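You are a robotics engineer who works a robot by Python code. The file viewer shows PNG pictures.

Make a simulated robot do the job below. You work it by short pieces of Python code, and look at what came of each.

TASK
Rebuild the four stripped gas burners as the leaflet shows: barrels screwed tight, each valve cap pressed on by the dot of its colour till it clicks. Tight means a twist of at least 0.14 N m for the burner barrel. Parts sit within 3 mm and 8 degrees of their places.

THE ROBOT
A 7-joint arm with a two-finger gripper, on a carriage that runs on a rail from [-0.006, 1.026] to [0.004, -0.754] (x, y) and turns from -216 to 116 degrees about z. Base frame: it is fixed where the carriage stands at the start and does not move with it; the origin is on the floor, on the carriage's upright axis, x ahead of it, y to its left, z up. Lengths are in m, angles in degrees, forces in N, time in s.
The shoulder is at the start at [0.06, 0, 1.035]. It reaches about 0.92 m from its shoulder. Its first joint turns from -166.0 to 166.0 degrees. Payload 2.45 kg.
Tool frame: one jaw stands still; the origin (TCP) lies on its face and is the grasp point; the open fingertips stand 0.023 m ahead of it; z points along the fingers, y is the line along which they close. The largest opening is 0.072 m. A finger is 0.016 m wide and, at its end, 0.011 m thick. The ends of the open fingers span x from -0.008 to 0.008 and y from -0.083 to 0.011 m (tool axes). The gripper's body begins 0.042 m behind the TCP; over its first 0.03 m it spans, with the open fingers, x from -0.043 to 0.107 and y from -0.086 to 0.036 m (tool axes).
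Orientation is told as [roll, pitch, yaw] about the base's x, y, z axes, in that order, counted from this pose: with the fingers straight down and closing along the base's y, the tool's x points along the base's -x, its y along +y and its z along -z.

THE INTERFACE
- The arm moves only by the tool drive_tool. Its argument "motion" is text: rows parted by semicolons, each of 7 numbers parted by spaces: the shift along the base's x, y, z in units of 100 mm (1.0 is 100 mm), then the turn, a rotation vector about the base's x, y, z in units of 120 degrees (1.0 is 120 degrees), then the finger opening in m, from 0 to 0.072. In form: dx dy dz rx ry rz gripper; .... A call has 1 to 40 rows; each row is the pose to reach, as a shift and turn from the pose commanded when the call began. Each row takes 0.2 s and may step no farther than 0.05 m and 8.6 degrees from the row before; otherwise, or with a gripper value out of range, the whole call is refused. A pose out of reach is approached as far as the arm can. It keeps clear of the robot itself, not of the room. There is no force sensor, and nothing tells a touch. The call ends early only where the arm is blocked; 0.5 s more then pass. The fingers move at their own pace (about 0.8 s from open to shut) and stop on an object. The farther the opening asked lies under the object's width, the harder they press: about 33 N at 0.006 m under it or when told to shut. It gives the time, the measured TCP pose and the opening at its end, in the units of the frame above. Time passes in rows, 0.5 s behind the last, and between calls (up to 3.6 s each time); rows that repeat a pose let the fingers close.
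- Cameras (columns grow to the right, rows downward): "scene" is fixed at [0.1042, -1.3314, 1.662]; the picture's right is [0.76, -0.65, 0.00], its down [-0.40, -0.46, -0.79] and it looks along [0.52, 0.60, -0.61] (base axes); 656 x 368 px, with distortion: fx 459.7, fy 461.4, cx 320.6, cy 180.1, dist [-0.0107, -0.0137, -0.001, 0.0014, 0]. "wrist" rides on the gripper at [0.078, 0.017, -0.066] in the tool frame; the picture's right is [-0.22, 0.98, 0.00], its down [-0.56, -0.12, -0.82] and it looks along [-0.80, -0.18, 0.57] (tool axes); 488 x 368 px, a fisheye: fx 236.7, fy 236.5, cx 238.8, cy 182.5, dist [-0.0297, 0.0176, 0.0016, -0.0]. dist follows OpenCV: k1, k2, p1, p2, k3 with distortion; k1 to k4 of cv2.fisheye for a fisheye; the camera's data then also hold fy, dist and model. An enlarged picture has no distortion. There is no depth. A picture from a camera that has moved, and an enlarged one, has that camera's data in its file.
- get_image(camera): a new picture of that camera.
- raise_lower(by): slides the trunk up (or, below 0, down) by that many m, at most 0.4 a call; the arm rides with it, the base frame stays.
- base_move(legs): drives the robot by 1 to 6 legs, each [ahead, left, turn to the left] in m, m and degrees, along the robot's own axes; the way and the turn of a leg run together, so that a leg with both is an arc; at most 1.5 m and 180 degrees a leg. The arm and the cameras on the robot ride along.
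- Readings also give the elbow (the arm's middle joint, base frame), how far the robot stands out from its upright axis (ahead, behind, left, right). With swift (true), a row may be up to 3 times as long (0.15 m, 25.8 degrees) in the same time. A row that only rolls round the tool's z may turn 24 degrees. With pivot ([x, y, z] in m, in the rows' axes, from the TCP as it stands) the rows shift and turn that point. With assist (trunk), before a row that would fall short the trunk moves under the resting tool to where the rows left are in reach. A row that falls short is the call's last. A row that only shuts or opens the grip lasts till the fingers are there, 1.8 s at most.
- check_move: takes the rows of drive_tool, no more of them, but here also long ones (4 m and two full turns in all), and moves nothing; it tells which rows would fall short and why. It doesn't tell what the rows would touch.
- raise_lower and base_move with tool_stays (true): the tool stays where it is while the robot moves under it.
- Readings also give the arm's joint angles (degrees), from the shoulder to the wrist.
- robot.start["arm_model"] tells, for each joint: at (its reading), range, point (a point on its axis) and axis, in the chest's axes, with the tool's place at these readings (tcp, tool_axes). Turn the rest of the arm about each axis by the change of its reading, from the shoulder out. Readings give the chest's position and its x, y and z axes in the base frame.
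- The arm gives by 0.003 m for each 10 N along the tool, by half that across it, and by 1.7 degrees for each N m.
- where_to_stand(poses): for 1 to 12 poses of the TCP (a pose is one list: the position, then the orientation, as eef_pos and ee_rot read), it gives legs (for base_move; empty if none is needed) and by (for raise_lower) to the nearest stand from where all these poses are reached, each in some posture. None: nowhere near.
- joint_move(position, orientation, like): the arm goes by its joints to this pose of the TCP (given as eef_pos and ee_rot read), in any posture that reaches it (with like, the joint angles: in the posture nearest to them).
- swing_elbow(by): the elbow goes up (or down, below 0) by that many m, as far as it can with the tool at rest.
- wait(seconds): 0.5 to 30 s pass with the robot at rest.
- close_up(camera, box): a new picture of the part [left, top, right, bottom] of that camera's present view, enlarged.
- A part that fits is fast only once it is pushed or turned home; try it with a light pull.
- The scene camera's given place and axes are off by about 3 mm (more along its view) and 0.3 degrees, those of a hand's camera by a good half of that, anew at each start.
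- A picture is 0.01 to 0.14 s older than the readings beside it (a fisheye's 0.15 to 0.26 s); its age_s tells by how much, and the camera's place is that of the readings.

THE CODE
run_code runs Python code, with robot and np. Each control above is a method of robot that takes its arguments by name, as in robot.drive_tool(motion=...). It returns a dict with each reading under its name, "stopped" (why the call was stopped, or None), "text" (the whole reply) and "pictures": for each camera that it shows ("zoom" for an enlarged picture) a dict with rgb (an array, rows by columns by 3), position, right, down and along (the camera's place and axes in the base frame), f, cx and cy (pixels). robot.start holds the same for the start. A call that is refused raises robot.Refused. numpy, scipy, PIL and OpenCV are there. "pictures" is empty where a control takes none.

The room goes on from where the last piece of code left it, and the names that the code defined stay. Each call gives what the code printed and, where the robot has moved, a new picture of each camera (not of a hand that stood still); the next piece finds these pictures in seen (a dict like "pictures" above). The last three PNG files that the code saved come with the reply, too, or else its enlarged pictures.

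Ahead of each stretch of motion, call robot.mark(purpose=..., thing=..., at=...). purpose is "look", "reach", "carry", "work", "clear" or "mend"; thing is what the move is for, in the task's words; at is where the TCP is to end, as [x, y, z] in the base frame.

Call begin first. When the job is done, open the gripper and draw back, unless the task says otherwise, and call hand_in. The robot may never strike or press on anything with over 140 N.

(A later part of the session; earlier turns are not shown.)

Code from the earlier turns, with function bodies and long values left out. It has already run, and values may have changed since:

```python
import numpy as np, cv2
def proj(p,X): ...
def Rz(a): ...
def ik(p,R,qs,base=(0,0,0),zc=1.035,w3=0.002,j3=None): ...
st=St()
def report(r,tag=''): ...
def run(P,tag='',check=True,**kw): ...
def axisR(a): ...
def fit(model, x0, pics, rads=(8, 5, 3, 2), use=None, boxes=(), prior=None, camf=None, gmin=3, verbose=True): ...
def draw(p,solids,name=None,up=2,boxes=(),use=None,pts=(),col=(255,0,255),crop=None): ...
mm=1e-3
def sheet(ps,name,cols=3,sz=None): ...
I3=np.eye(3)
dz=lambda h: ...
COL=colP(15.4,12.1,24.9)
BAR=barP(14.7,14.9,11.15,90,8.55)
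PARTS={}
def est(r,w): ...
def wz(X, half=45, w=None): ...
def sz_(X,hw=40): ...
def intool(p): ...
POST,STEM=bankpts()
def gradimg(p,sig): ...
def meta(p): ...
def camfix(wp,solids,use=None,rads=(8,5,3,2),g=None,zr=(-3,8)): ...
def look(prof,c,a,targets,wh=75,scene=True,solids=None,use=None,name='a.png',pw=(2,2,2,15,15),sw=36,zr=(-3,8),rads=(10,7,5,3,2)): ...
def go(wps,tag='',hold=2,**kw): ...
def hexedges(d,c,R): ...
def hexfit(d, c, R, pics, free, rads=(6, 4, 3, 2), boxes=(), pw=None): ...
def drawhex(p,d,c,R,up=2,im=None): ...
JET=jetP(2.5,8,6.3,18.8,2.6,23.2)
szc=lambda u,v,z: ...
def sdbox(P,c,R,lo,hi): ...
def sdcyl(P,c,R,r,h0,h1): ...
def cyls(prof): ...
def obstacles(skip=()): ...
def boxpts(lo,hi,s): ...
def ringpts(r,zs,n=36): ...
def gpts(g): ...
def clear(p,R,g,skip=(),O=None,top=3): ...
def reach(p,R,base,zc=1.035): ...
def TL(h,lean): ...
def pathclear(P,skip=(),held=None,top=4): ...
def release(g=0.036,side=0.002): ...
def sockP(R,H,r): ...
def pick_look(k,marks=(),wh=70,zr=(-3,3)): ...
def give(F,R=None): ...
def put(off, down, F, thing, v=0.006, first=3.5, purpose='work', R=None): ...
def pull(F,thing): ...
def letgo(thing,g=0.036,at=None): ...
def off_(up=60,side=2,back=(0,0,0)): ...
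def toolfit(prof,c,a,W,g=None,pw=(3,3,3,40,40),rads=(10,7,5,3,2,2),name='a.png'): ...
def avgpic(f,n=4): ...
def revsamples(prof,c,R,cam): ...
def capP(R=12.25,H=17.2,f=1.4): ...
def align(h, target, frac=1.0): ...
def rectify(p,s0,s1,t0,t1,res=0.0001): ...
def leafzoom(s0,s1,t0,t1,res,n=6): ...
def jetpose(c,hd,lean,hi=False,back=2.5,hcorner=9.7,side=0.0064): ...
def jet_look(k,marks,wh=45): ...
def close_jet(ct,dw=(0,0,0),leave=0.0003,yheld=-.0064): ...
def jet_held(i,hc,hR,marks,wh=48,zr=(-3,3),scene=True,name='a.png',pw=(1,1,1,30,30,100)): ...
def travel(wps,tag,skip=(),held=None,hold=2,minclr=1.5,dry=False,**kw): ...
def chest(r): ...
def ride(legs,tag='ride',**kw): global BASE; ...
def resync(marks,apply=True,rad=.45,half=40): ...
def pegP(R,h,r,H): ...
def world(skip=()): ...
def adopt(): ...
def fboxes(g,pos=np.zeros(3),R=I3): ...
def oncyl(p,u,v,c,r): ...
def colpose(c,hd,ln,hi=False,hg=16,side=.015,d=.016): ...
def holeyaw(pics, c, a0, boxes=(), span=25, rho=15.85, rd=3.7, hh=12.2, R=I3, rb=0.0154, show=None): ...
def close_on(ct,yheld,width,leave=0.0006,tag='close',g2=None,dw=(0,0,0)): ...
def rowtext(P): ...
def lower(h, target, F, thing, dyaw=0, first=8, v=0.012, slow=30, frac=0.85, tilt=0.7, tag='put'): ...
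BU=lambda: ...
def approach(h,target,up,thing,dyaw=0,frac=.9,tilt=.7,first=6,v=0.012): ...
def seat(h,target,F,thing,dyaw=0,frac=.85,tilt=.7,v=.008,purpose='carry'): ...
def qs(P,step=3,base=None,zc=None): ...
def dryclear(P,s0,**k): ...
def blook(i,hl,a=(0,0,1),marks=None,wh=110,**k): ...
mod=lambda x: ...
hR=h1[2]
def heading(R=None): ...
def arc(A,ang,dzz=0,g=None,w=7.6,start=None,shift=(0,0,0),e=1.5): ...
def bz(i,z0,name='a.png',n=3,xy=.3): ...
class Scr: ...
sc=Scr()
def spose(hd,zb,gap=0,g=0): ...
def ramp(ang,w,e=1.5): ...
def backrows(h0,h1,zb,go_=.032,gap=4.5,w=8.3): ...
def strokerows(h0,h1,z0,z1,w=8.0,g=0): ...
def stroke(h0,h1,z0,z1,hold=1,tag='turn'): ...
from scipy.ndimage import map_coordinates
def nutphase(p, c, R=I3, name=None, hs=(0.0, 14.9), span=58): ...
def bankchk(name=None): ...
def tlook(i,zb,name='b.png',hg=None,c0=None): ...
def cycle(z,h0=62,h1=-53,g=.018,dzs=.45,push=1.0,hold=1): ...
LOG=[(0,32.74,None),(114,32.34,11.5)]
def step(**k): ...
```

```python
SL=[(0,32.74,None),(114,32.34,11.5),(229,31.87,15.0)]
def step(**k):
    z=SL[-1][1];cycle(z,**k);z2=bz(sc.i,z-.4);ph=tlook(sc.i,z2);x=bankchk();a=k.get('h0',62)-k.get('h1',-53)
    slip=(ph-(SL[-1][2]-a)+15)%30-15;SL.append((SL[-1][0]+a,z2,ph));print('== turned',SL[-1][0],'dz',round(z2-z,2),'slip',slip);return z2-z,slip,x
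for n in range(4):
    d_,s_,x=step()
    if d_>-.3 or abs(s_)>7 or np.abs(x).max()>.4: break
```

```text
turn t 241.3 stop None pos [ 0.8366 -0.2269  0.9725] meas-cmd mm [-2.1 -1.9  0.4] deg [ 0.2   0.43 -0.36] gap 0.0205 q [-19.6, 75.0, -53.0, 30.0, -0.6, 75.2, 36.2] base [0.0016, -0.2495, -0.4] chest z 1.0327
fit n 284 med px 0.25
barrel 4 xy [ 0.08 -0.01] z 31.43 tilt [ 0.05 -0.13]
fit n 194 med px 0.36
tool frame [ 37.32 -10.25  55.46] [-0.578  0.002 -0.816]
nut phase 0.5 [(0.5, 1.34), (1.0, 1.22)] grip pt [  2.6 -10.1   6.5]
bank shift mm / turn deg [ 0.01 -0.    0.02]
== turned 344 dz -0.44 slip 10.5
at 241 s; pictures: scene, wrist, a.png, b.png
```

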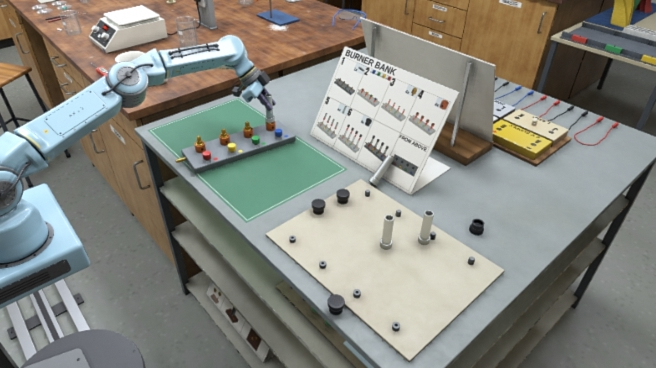

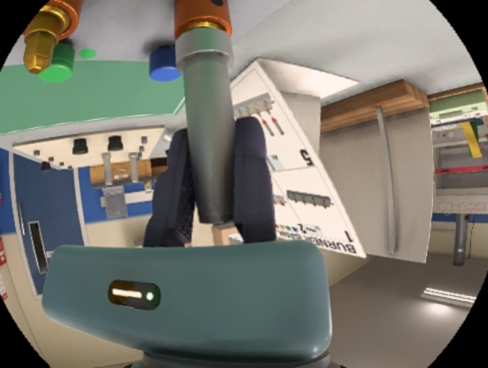

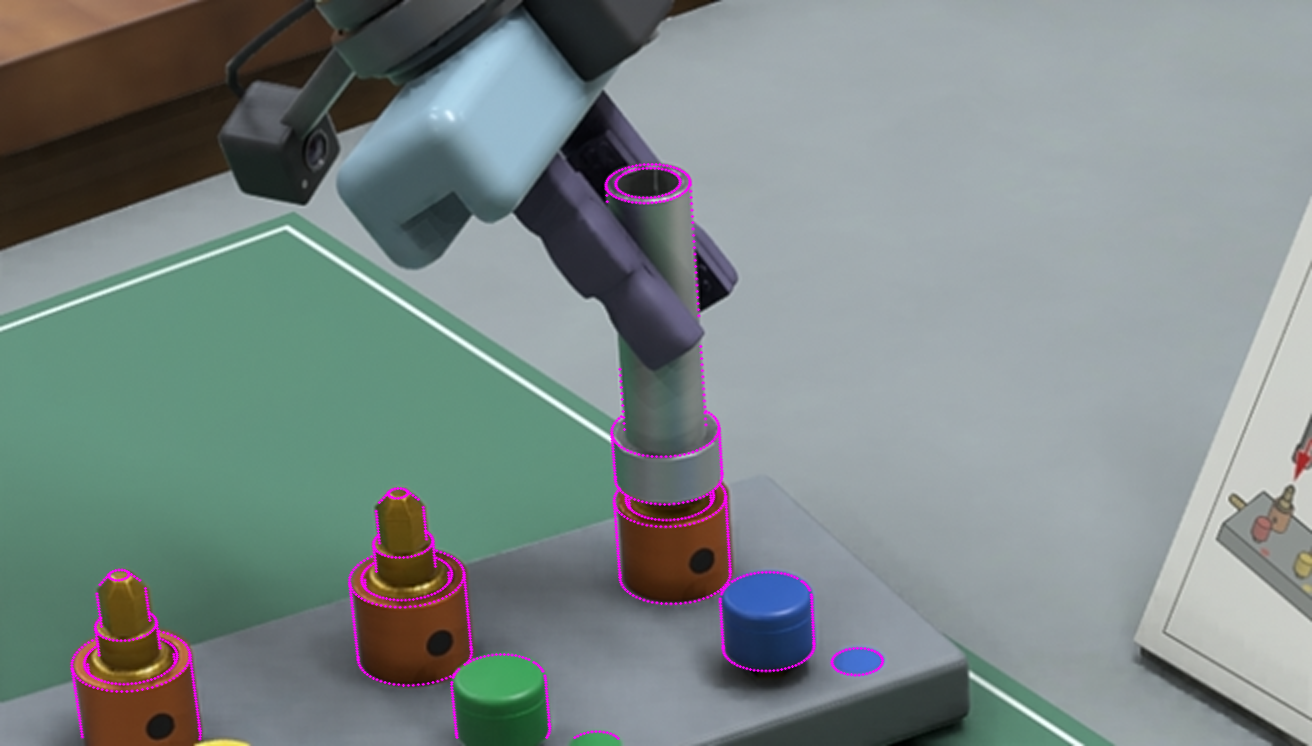

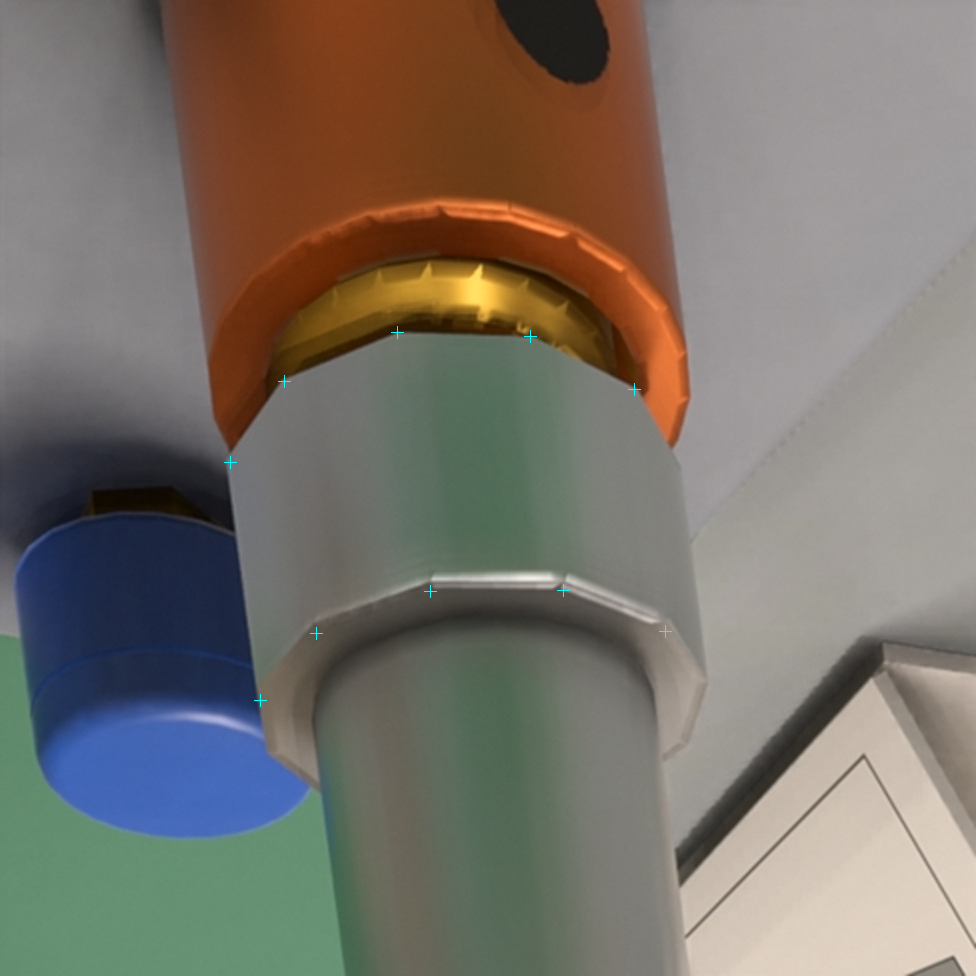

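```python
for n in range(4):
    d_,s_,x=step()
    if d_>-.33 or np.abs(x).max()>.4: break
```

```text
turn t 249.8 stop None pos [ 0.8368 -0.2276  0.9722] meas-cmd mm [-1.9 -2.6  0.6] deg [ 0.05  0.62 -0.34] gap 0.0214 q [-19.6, 75.5, -53.5, 29.5, -0.3, 75.6, 36.1] base [0.0016, -0.2495, -0.3] chest z 1.0344
fit n 279 med px 0.27
barrel 4 xy [ 0.11 -0.04] z 30.95 tilt [-0.03 -0.16]
fit n 197 med px 0.33
tool frame [ 36.9  -10.81  55.65] [-0.587 -0.002 -0.81 ]
nut phase 5.5 [(4.0, 1.31), (6.0, 1.21)] grip pt [  1.7 -10.9   7.1]
bank shift mm / turn deg [0.02 0.   0.02]
== turned 459 dz -0.49 slip 0.0
turn t 257.9 stop None pos [ 0.8364 -0.2281  0.9723] meas-cmd mm [-2.3 -3.1  1.1] deg [ 0.1   0.55 -0.28] gap 0.0201 q [-19.9, 75.1, -53.6, 30.5, 0.3, 74.8, 35.8] base [0.0016, -0.2495, -0.4] chest z 1.0332
fit n 285 med px 0.32
barrel 4 xy [ 0.1  -0.01] z 30.45 tilt [ 0.04 -0.15]
fit n 191 med px 0.33
tool frame [ 37.15 -10.47  55.71] [-0.58   0.007 -0.815]
nut phase 14.0 [(12.5, 1.31), (15.5, 1.23)] grip pt [  2.4 -10.    6.8]
bank shift mm / turn deg [ 0.02 -0.01  0.01]
== turned 574 dz -0.49 slip 3.5
turn t 266.3 stop None pos [ 0.8365 -0.2273  0.9723] meas-cmd mm [-2.2 -2.3  1.6] deg [ 0.07  0.43 -0.12] gap 0.0216 q [-20.0, 75.2, -54.0, 30.3, 0.5, 74.9, 35.8] base [0.0016, -0.2495, -0.4] chest z 1.0326
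fit n 285 med px 0.27
barrel 4 xy [ 0.11 -0.03] z 30.01 tilt [-0.01 -0.15]
fit n 200 med px 0.24
tool frame [ 37.17 -11.09  56.75] [-0.586  0.003 -0.81 ]
nut phase 19.5 [(18.0, 1.32), (20.0, 1.23)] grip pt [  2.  -10.9   8.1]
bank shift mm / turn deg [ 0.02 -0.01  0.01]
== turned 689 dz -0.45 slip 0.5
turn t 274.4 stop None pos [ 0.8369 -0.2258  0.9719] meas-cmd mm [-1.8 -0.8  1.7] deg [ 0.18  0.61 -0.48] gap 0.0204 q [-19.9, 75.3, -53.9, 30.2, 0.4, 75.2, 35.9] base [0.0016, -0.2495, -0.4] chest z 1.0331
fit n 282 med px 0.23
barrel 4 xy [ 0.11 -0.03] z 29.51 tilt [ 0.02 -0.11]
fit n 199 med px 0.36
tool frame [ 36.47 -10.26  56.63] [-0.58   0.    -0.815]
nut phase 0.5 [(0.5, 1.28), (1.0, 1.21)] grip pt [  1.7 -10.2   7.7]
bank shift mm / turn deg [ 0.02 -0.    0.02]
== turned 804 dz -0.49 slip 6.0
at 274 s; pictures: scene, wrist, a.png, b.png
```

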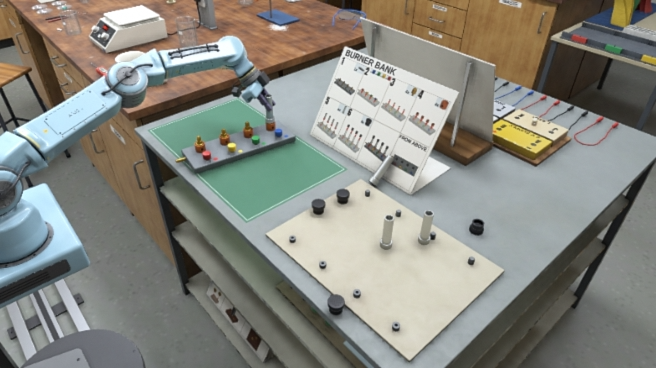

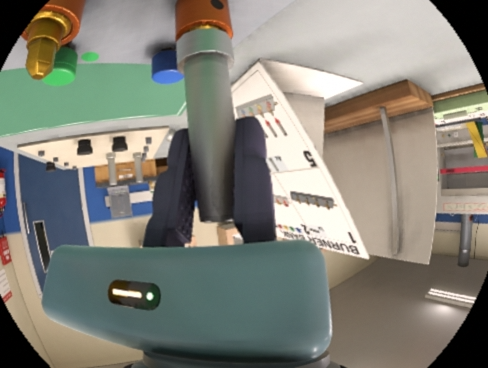

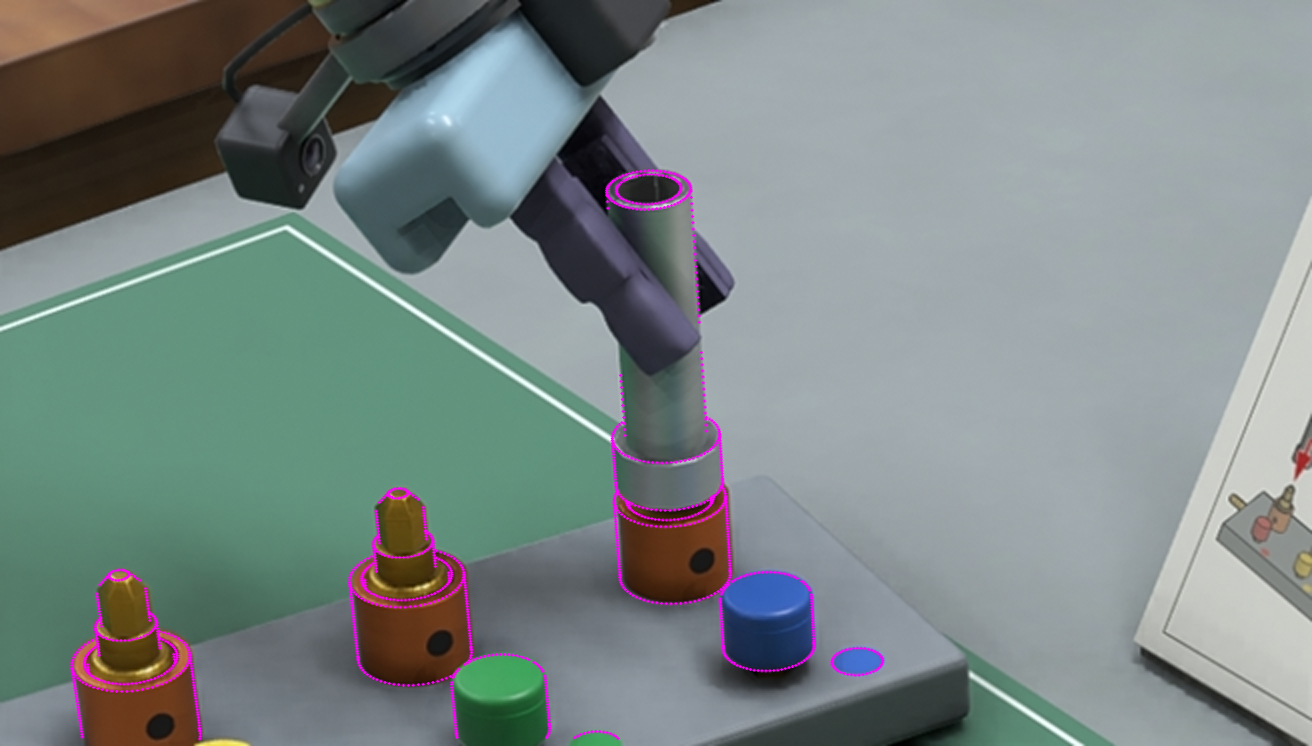

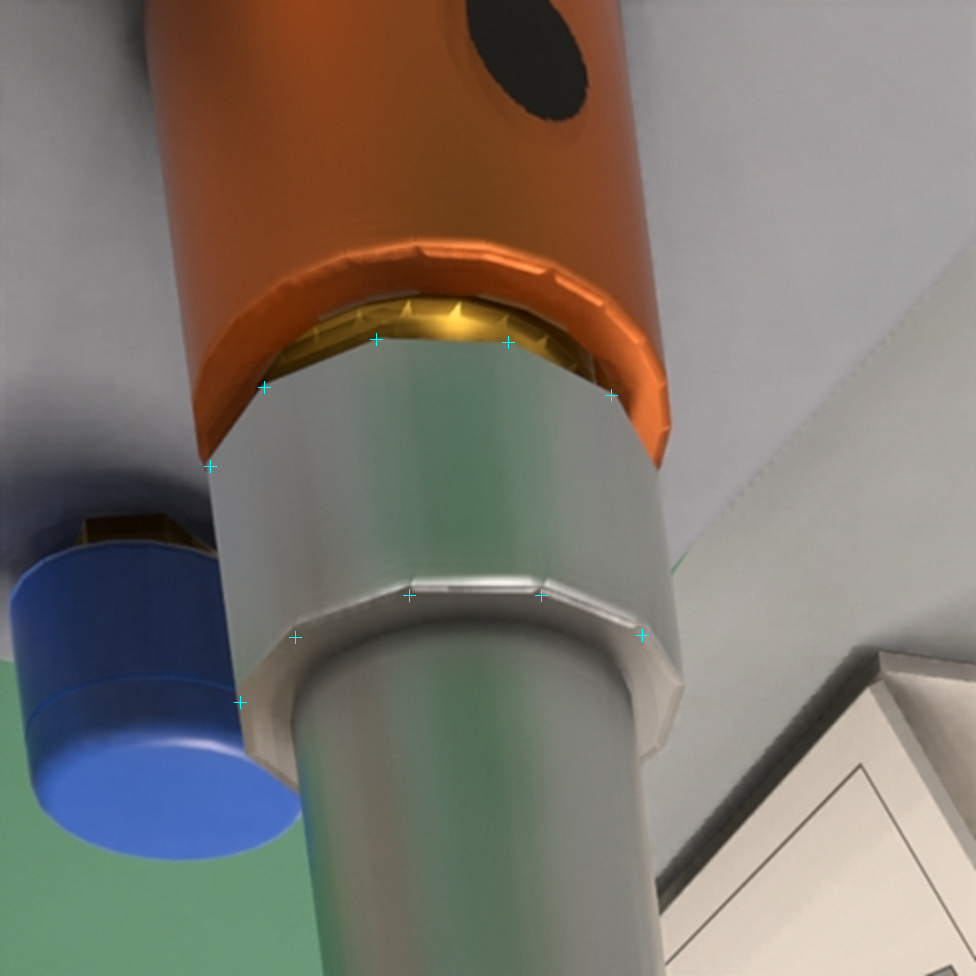

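```python
for n in range(6):
    d_,s_,x=step()
    if d_>-.36 or np.abs(x).max()>.4 or SL[-1][1]<27.3: break
```

```text
turn t 282.8 stop None pos [ 0.8373 -0.2243  0.9697] meas-cmd mm [-1.4  0.7 -0. ] deg [ 0.12  0.37 -0.26] gap 0.0215 q [-19.8, 75.4, -53.9, 30.0, 0.4, 75.2, 35.9] base [0.0016, -0.2495, -0.4] chest z 1.0326
fit n 280 med px 0.25
barrel 4 xy [ 0.1  -0.04] z 29.02 tilt [-0.02 -0.13]
fit n 196 med px 0.32
tool frame [ 37.14 -10.91  56.33] [-0.584  0.001 -0.812]
nut phase 3.0 [(3.0, 1.28), (3.0, 1.17)] grip pt [  2.1 -10.8   7.6]
bank shift mm / turn deg [ 0.02 -0.01  0.01]
== turned 919 dz -0.5 slip -2.5
turn t 290.9 stop None pos [ 0.8366 -0.2259  0.9695] meas-cmd mm [-2.1 -0.9  0.3] deg [ 0.24  0.36 -0.4 ] gap 0.0204 q [-19.9, 75.4, -53.9, 30.3, 0.5, 74.8, 36.1] base [0.0016, -0.2495, -0.4] chest z 1.0328
fit n 286 med px 0.29
barrel 4 xy [ 0.12 -0.03] z 28.58 tilt [ 0.02 -0.13]
fit n 194 med px 0.35
tool frame [ 36.88 -10.65  55.36] [-0.581  0.009 -0.814]
nut phase 14.0 [(13.0, 1.26), (15.0, 1.23)] grip pt [  2.1 -10.1   6.5]
bank shift mm / turn deg [ 0.02 -0.01  0.01]
== turned 1034 dz -0.44 slip 6.0
turn t 299.3 stop None pos [ 0.8367 -0.2256  0.9677] meas-cmd mm [-2.  -0.6 -1.1] deg [ 0.12  0.37 -0.16] gap 0.0216 q [-20.3, 75.3, -54.1, 31.1, 1.0, 74.1, 36.1] base [0.0016, -0.2495, -0.4] chest z 1.034
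fit n 287 med px 0.28
barrel 4 xy [ 0.13 -0.05] z 28.11 tilt [ 0.03 -0.16]
fit n 197 med px 0.28
tool frame [ 36.34 -11.07  55.66] [-0.584  0.005 -0.812]
nut phase 19.5 [(19.5, 1.32), (20.0, 1.26)] grip pt [  1.3 -10.8   6.9]
bank shift mm / turn deg [ 0.03 -0.01  0.02]
== turned 1149 dz -0.47 slip 0.5
turn t 307.4 stop None pos [ 0.8369 -0.226   0.9702] meas-cmd mm [-1.8 -1.   1.9] deg [-0.01  0.37 -0.32] gap 0.0205 q [-20.3, 75.3, -54.1, 31.3, 1.0, 73.9, 36.2] base [0.0016, -0.2496, -0.4] chest z 1.0339
fit n 288 med px 0.24
barrel 4 xy [ 0.1  -0.02] z 27.64 tilt [ 0.05 -0.12]
fit n 197 med px 0.35
tool frame [ 36.79 -10.31  55.96] [-0.582  0.002 -0.813]
nut phase 1.0 [(1.0, 1.24), (0.5, 1.21)] grip pt [  1.9 -10.2   7.2]
bank shift mm / turn deg [ 0.03 -0.01  0.01]
== turned 1264 dz -0.47 slip 6.5
turn t 315.9 stop None pos [ 0.8374 -0.2257  0.9702] meas-cmd mm [-1.3 -0.7  2.4] deg [-0.01  0.37 -0.32] gap 0.0215 q [-20.1, 75.3, -54.0, 30.8, 0.8, 74.3, 36.0] base [0.0016, -0.2495, -0.4] chest z 1.0334
fit n 275 med px 0.27
barrel 4 xy [ 0.12 -0.04] z 27.18 tilt [-0.02 -0.18]
fit n 199 med px 0.29
tool frame [ 37.29 -11.01  56.24] [-0.585  0.002 -0.811]
nut phase 5.5 [(4.0, 1.35), (6.0, 1.24)] grip pt [  2.2 -10.9   7.6]
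bank shift mm / turn deg [ 0.03 -0.01  0.01]
== turned 1379 dz -0.45 slip -0.5
at 316 s; pictures: scene, wrist, a.png, b.png
```

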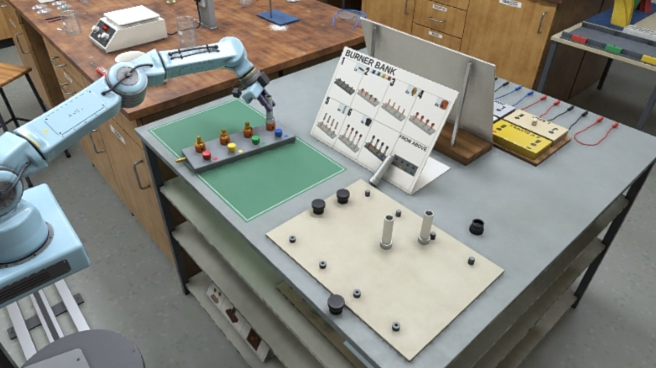

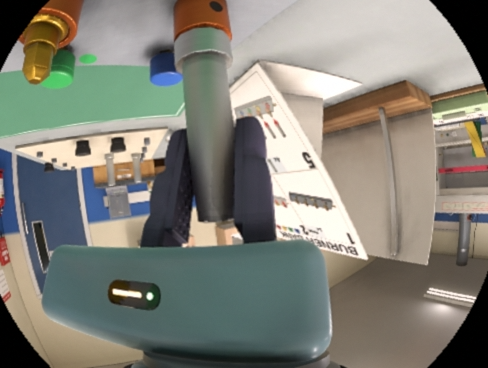

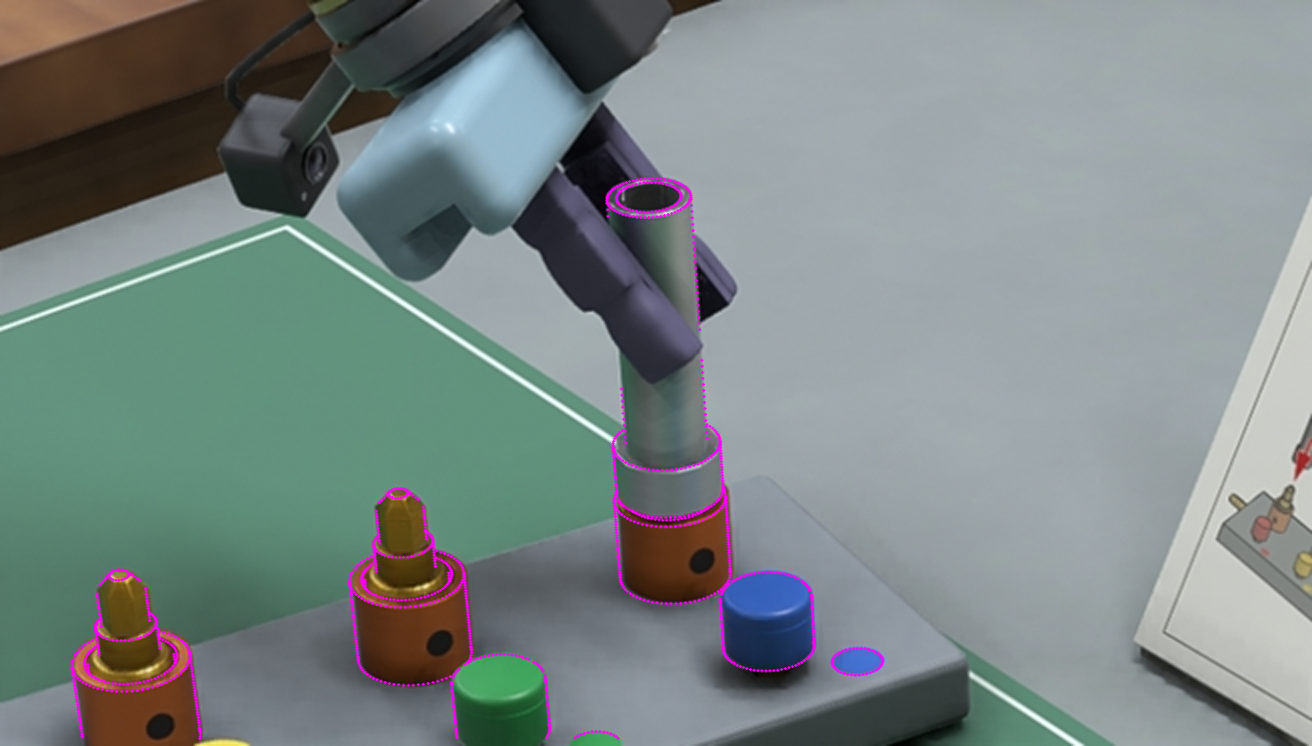

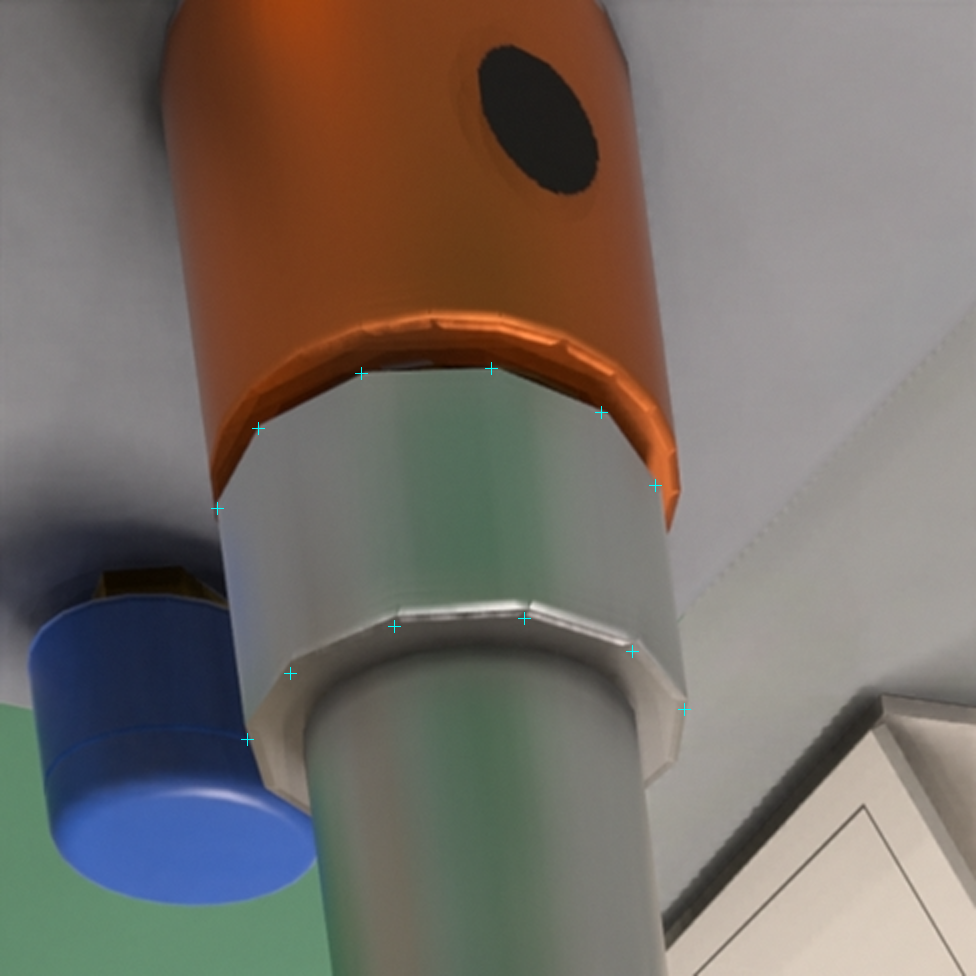

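```python
z=27.2
P=backrows(heading(),45,z);p=spose(45,z,0,P[-1][2]);P[-1]=p
P+=[(p[0],p[1],0.)]+strokerows(45,5,z,z-.7,w=7,g=0.)
robot.mark(purpose='work',thing='burner barrel',at=P[-1][0].tolist())
run(P+[P[-1]]*2,'turn')
st.d=np.array([-1.2,-2.2,1,0,0,0.])
z2=bz(3,27.0);ph=tlook(3,z2);x=bankchk();print('expected phase',(5.5-40)%30)
```

```text
turn t 322.3 stop None pos [ 0.826  -0.225   0.9686] meas-cmd mm [-0.9 -0.8  0.4] deg [-0.14 -0.    0.7 ] gap 0.0212 q [-5.3, 55.1, -8.4, 63.9, 13.3, 29.5, -26.6] base [0.0016, -0.2495, -0.4] chest z 1.0329
fit n 157 med px 0.18
barrel 4 xy [ 0.08 -0.04] z 27.01 tilt [0.   0.01]
fit n 196 med px 0.35
tool frame [ 36.96 -10.82  55.99] [-0.59   0.002 -0.808]
nut phase 27.0 [(27.5, 1.36), (25.5, 1.16)] grip pt [  1.6 -10.7   7.5]
bank shift mm / turn deg [0.02 0.02 0.02]
expected phase 25.5
at 322 s; pictures: scene, wrist, a.png, b.png
```

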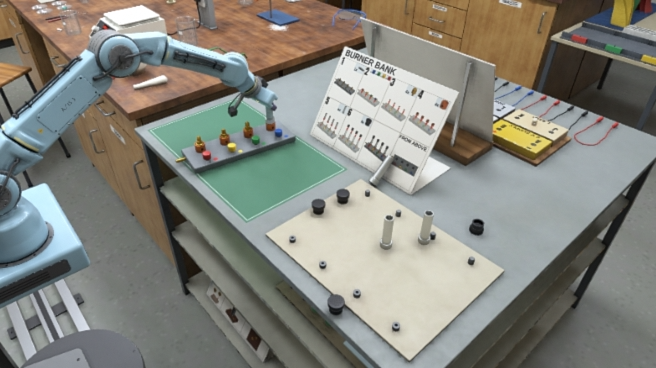

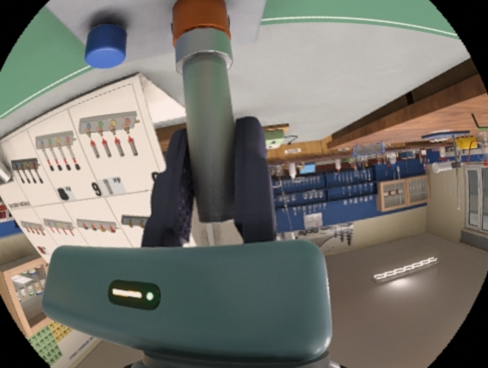

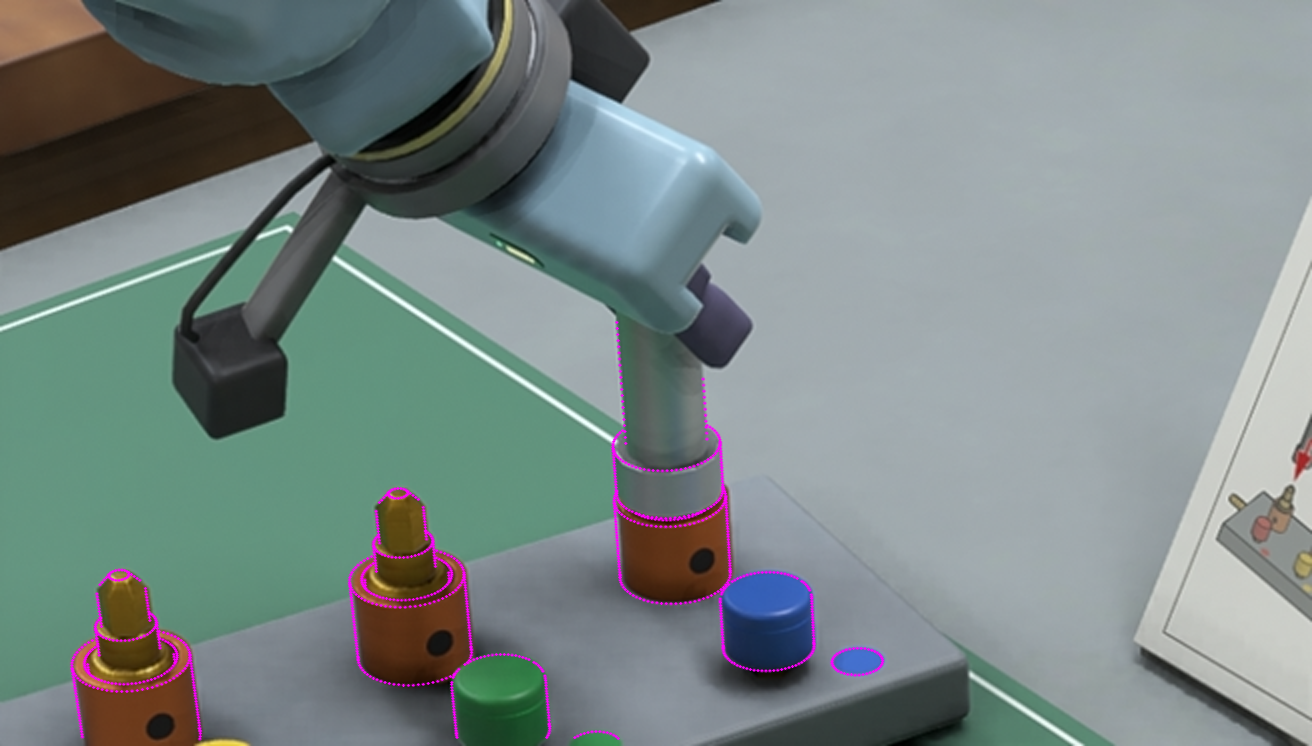

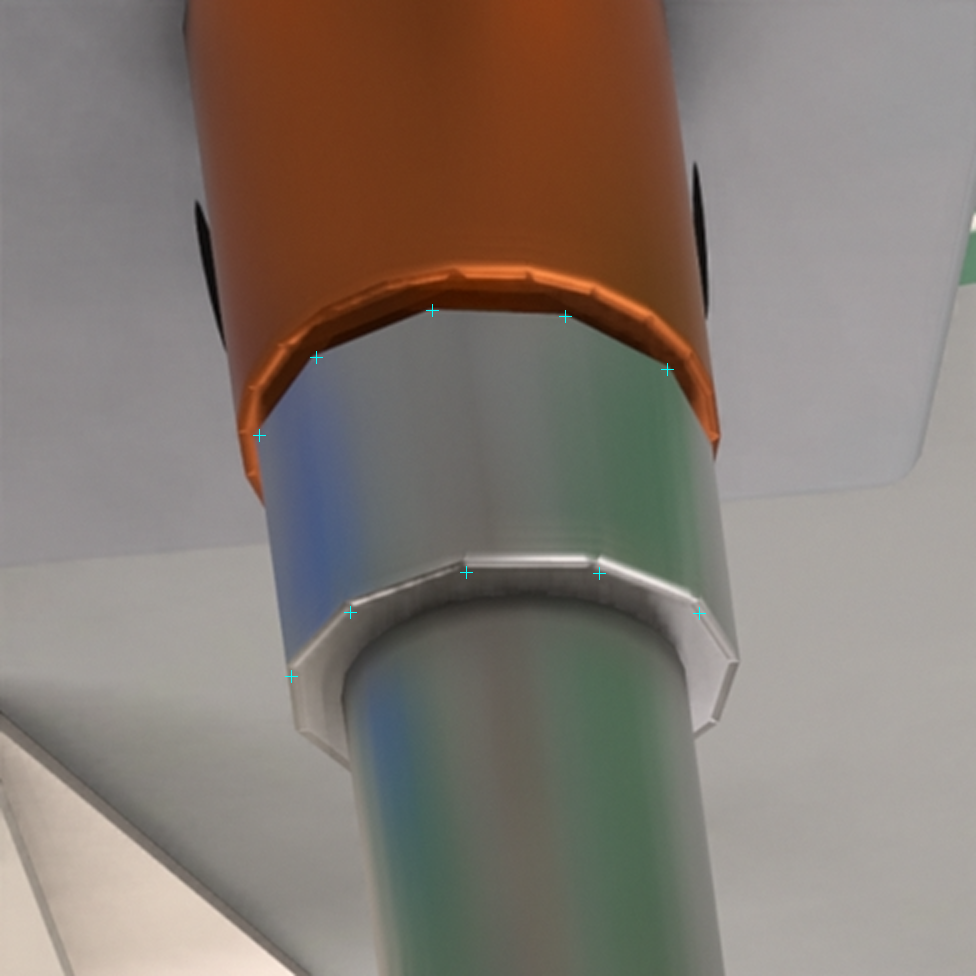

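```python
P=strokerows(5,-7,26.5,26.5,w=4,g=0.)
robot.mark(purpose='work',thing='burner barrel',at=P[-1][0].tolist())
run(P+[P[-1]]*2,'tighten')
z2=bz(3,27.0);ph2=tlook(3,z2);x=bankchk();print('barrel turned',(ph-ph2+15)%30-15,'of 12')
```

```text
tighten t 323.8 stop None pos [ 0.8286 -0.2248  0.9673] meas-cmd mm [-0.7 -1.4 -0.9] deg [-0.29  0.15  0.08] gap 0.0212 q [-13.3, 57.1, -21.4, 62.4, 13.3, 31.3, -10.2] base [0.0016, -0.2496, -0.4] chest z 1.0329
fit n 155 med px 0.2
barrel 4 xy [ 0.1  -0.04] z 27.02 tilt [-0.02 -0.05]
fit n 194 med px 0.33
tool frame [ 37.05 -11.02  55.5 ] [-0.583  0.006 -0.813]
nut phase 26.5 [(26.5, 1.36), (24.0, 1.13)] grip pt [  2.1 -10.7   6.7]
bank shift mm / turn deg [0.02 0.01 0.02]
barrel turned 0.5 of 12
at 324 s; pictures: scene, wrist, a.png, b.png
```

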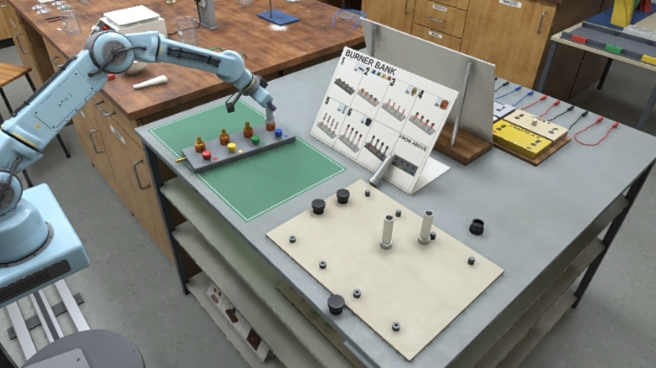

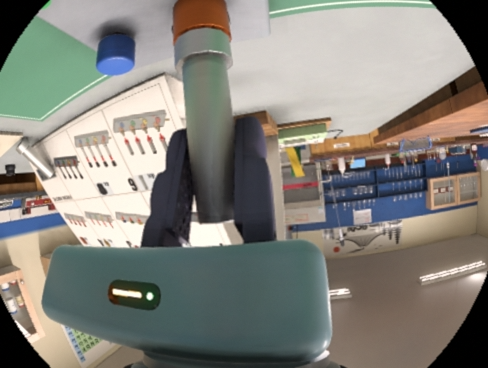

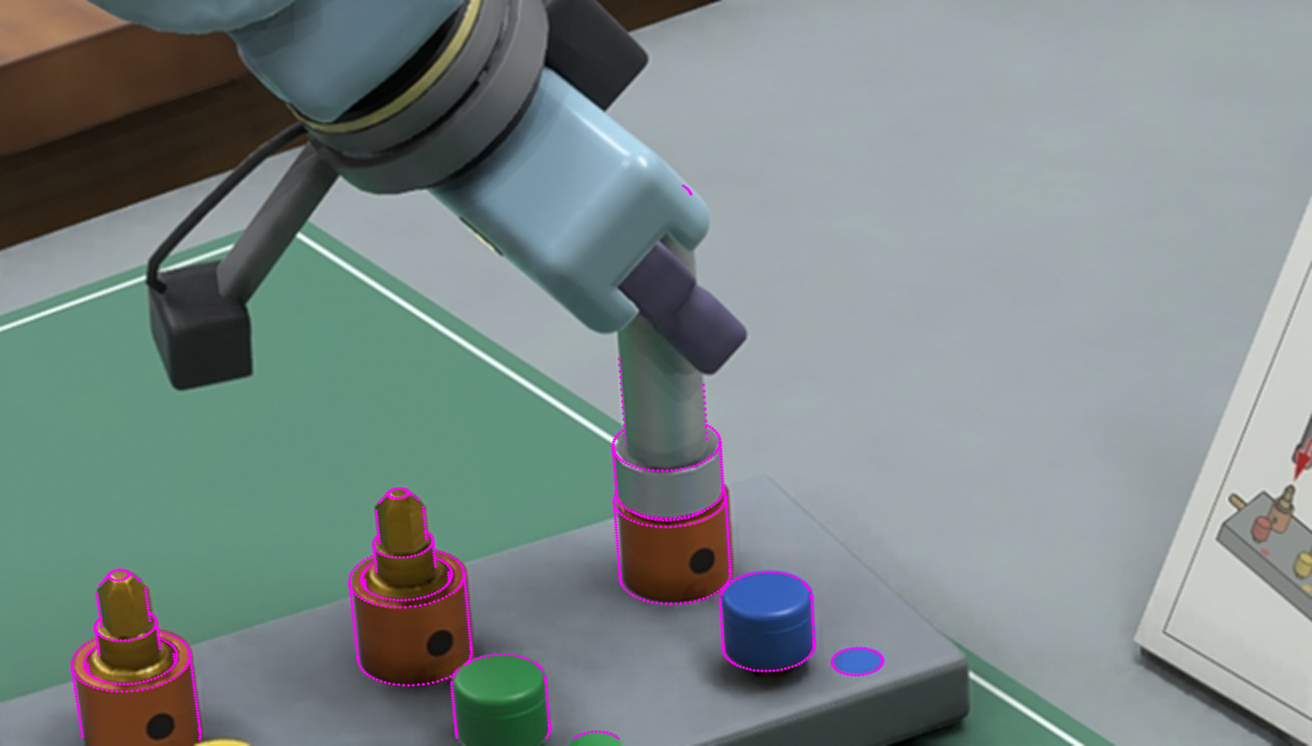

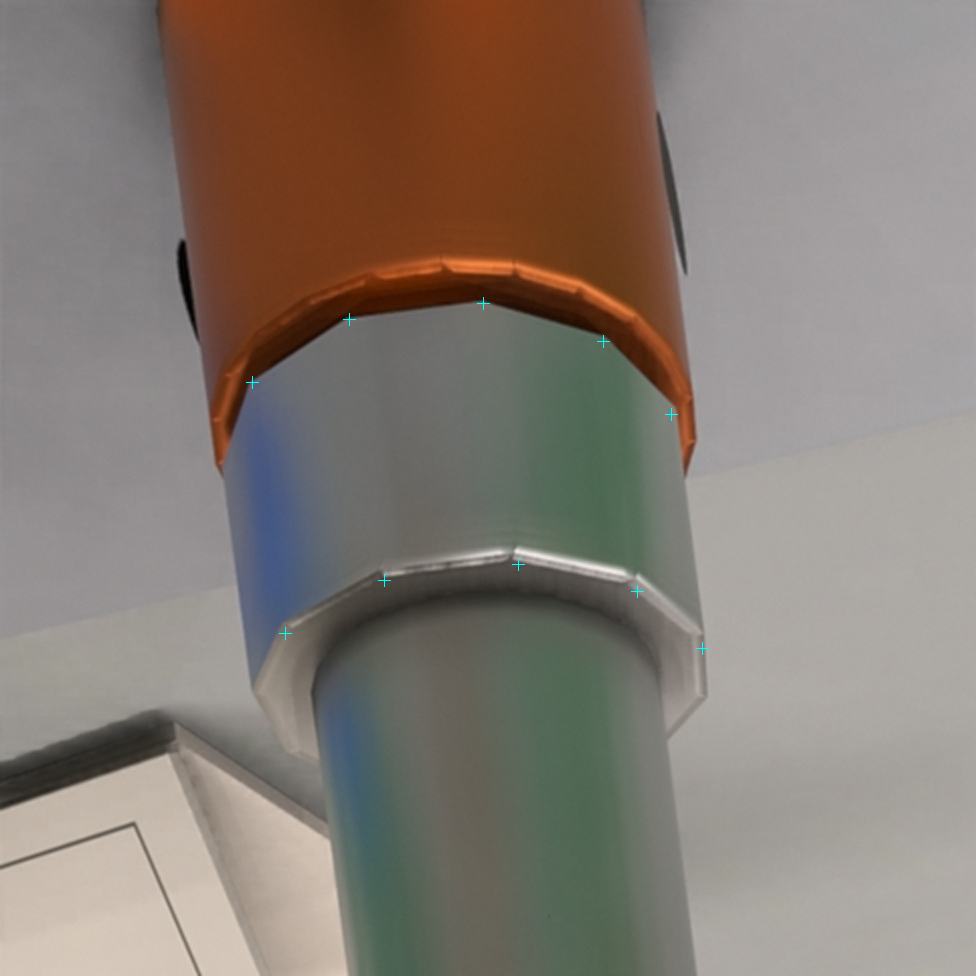

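```python
P=strokerows(-7,-28,26.5,26.5,w=5,g=0.)
robot.mark(purpose='work',thing='burner barrel',at=P[-1][0].tolist())
run(P,'tighten')
z2=bz(3,27.0);ph3=tlook(3,z2);x=bankchk();print('barrel turned',(ph2-ph3+15)%30-15,'of 21')
```

```text
tighten t 325.4 stop None pos [ 0.833  -0.2257  0.9696] meas-cmd mm [-0.8 -2.4  1.4] deg [0.09 0.31 0.76] gap 0.0198 q [-21.9, 63.8, -39.7, 55.1, 10.8, 43.1, 13.5] base [0.0016, -0.2495, -0.4] chest z 1.0328
fit n 250 med px 0.24
barrel 4 xy [ 0.11 -0.01] z 26.97 tilt [ 0.05 -0.1 ]
fit n 172 med px 0.35
tool frame [ 36.77 -10.42  55.63] [-0.582  0.004 -0.813]
nut phase 26.5 [(27.0, 1.35), (24.5, 1.12)] grip pt [  1.9 -10.2   6.8]
bank shift mm / turn deg [ 0.03 -0.    0.02]
barrel turned 0.0 of 21
at 325 s; pictures: scene, wrist, a.png, b.png
```

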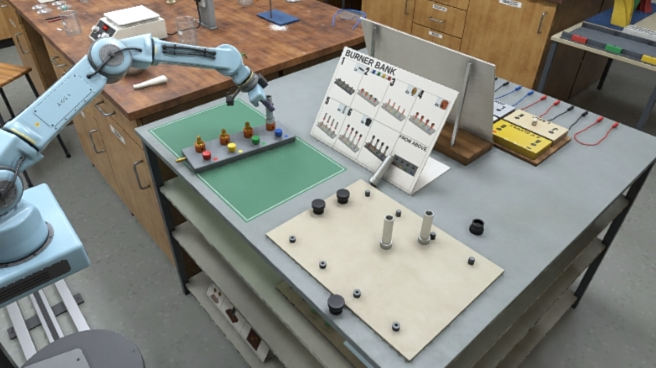

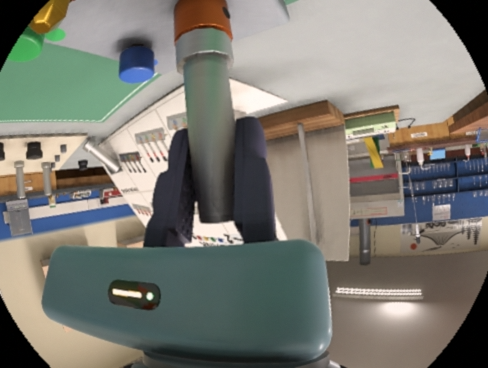

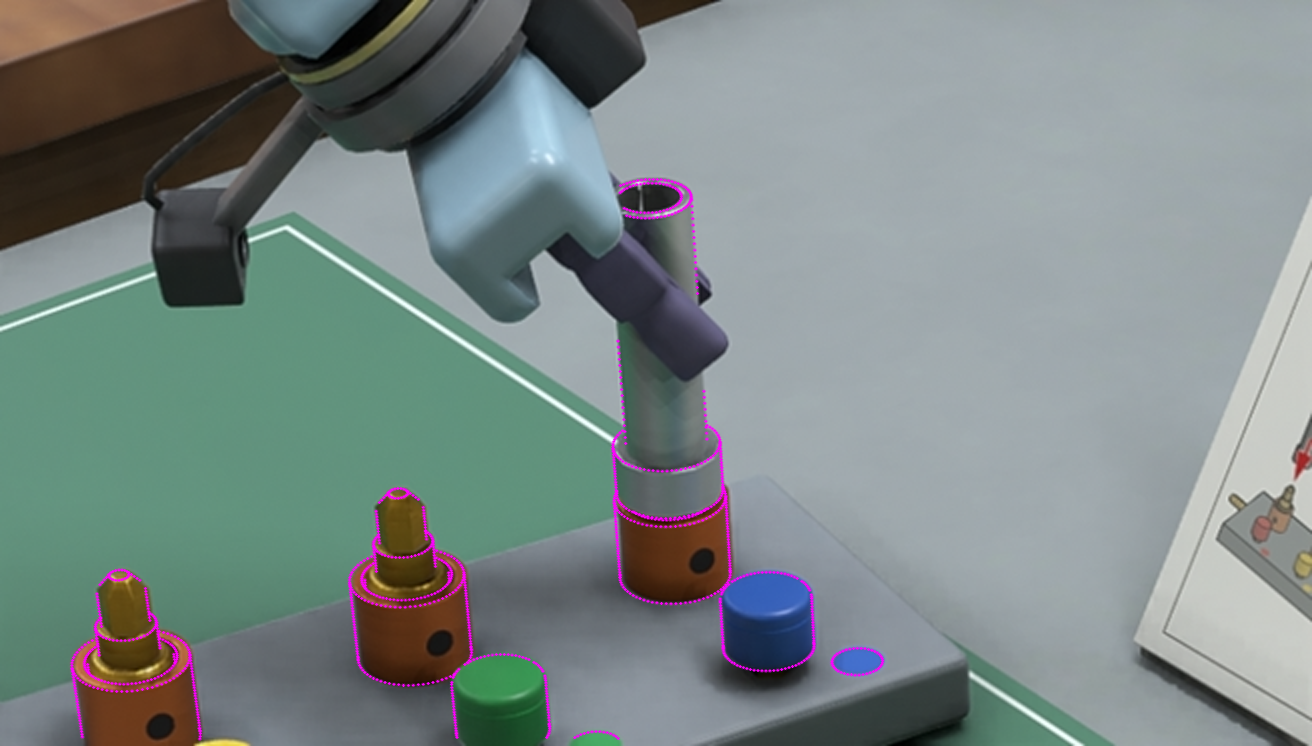

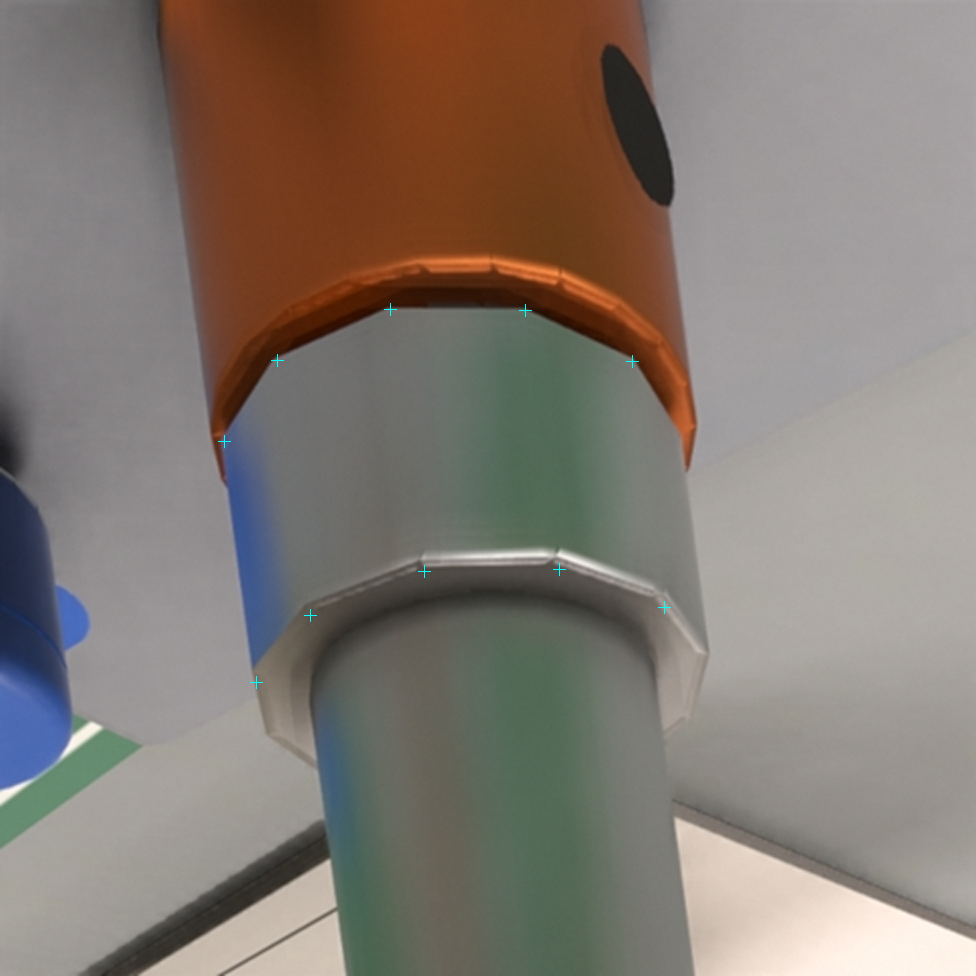

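```python
PARTS['bar4']=(BAR,POST[3]+dz(27),I3);PARTS.pop('jet4',None)
print(st.last["joints allow a turn about the tool's z of"],st.last['trunk travel left (down, up)'])
ZC=1.098
c=PARTS['barB'][1];Bp=(.004,-.66,0);B3=(.001,-.28,0)
q=np.array(st.last['joint angles'],float)
def vpose(c,hd,side=.0106,hg=82,ln=0,d=0.): return colpose(c,hd,ln,hg=hg,side=side,d=d)
for hd in(-28,0,40,80,110,130,140):
    p,R=vpose(c+dz(40),hd);q,e=ik(p,R,q,base=Bp,zc=ZC,j3=0);print(hd,reach(p,R,Bp,ZC),q.round(0))
for hd in(150,100,50,0,-50,-100,-150,-170):
    p,R=vpose(POST[2]+dz(30),hd);q,e=ik(p,R,q,base=B3,zc=ZC,j3=0);print(hd,reach(p,R,B3,ZC),q.round(0),clear(p,R,.032,top=2))
import inspect;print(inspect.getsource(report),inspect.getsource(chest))
```

```text
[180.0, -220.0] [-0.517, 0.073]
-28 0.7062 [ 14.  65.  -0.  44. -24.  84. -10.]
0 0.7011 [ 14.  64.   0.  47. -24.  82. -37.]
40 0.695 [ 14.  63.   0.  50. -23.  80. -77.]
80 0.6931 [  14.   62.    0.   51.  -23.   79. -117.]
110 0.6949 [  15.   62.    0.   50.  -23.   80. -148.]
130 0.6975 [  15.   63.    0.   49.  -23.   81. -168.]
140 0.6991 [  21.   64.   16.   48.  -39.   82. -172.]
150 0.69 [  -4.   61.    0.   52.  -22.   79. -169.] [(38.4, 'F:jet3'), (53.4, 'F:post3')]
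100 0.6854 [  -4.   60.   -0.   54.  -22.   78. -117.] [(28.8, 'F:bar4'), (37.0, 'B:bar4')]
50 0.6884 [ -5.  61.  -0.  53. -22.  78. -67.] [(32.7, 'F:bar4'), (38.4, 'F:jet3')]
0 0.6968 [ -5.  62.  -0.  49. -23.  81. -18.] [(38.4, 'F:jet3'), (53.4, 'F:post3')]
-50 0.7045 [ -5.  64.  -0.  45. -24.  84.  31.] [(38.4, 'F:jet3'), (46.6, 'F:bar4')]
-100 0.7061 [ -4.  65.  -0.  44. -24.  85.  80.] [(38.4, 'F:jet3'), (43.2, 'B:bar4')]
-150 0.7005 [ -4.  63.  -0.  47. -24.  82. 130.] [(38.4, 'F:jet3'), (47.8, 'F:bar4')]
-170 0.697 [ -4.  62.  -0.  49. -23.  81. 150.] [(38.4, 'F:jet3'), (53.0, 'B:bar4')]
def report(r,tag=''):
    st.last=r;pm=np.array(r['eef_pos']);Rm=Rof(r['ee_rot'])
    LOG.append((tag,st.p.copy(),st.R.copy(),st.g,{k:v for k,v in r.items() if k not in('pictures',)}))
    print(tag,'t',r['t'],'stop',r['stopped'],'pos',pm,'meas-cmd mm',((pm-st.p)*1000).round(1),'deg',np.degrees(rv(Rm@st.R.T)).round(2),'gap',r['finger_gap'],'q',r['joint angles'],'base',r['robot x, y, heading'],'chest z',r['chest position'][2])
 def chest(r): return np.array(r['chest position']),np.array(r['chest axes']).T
at 325 s; pictures: none, as the robot has not moved
```

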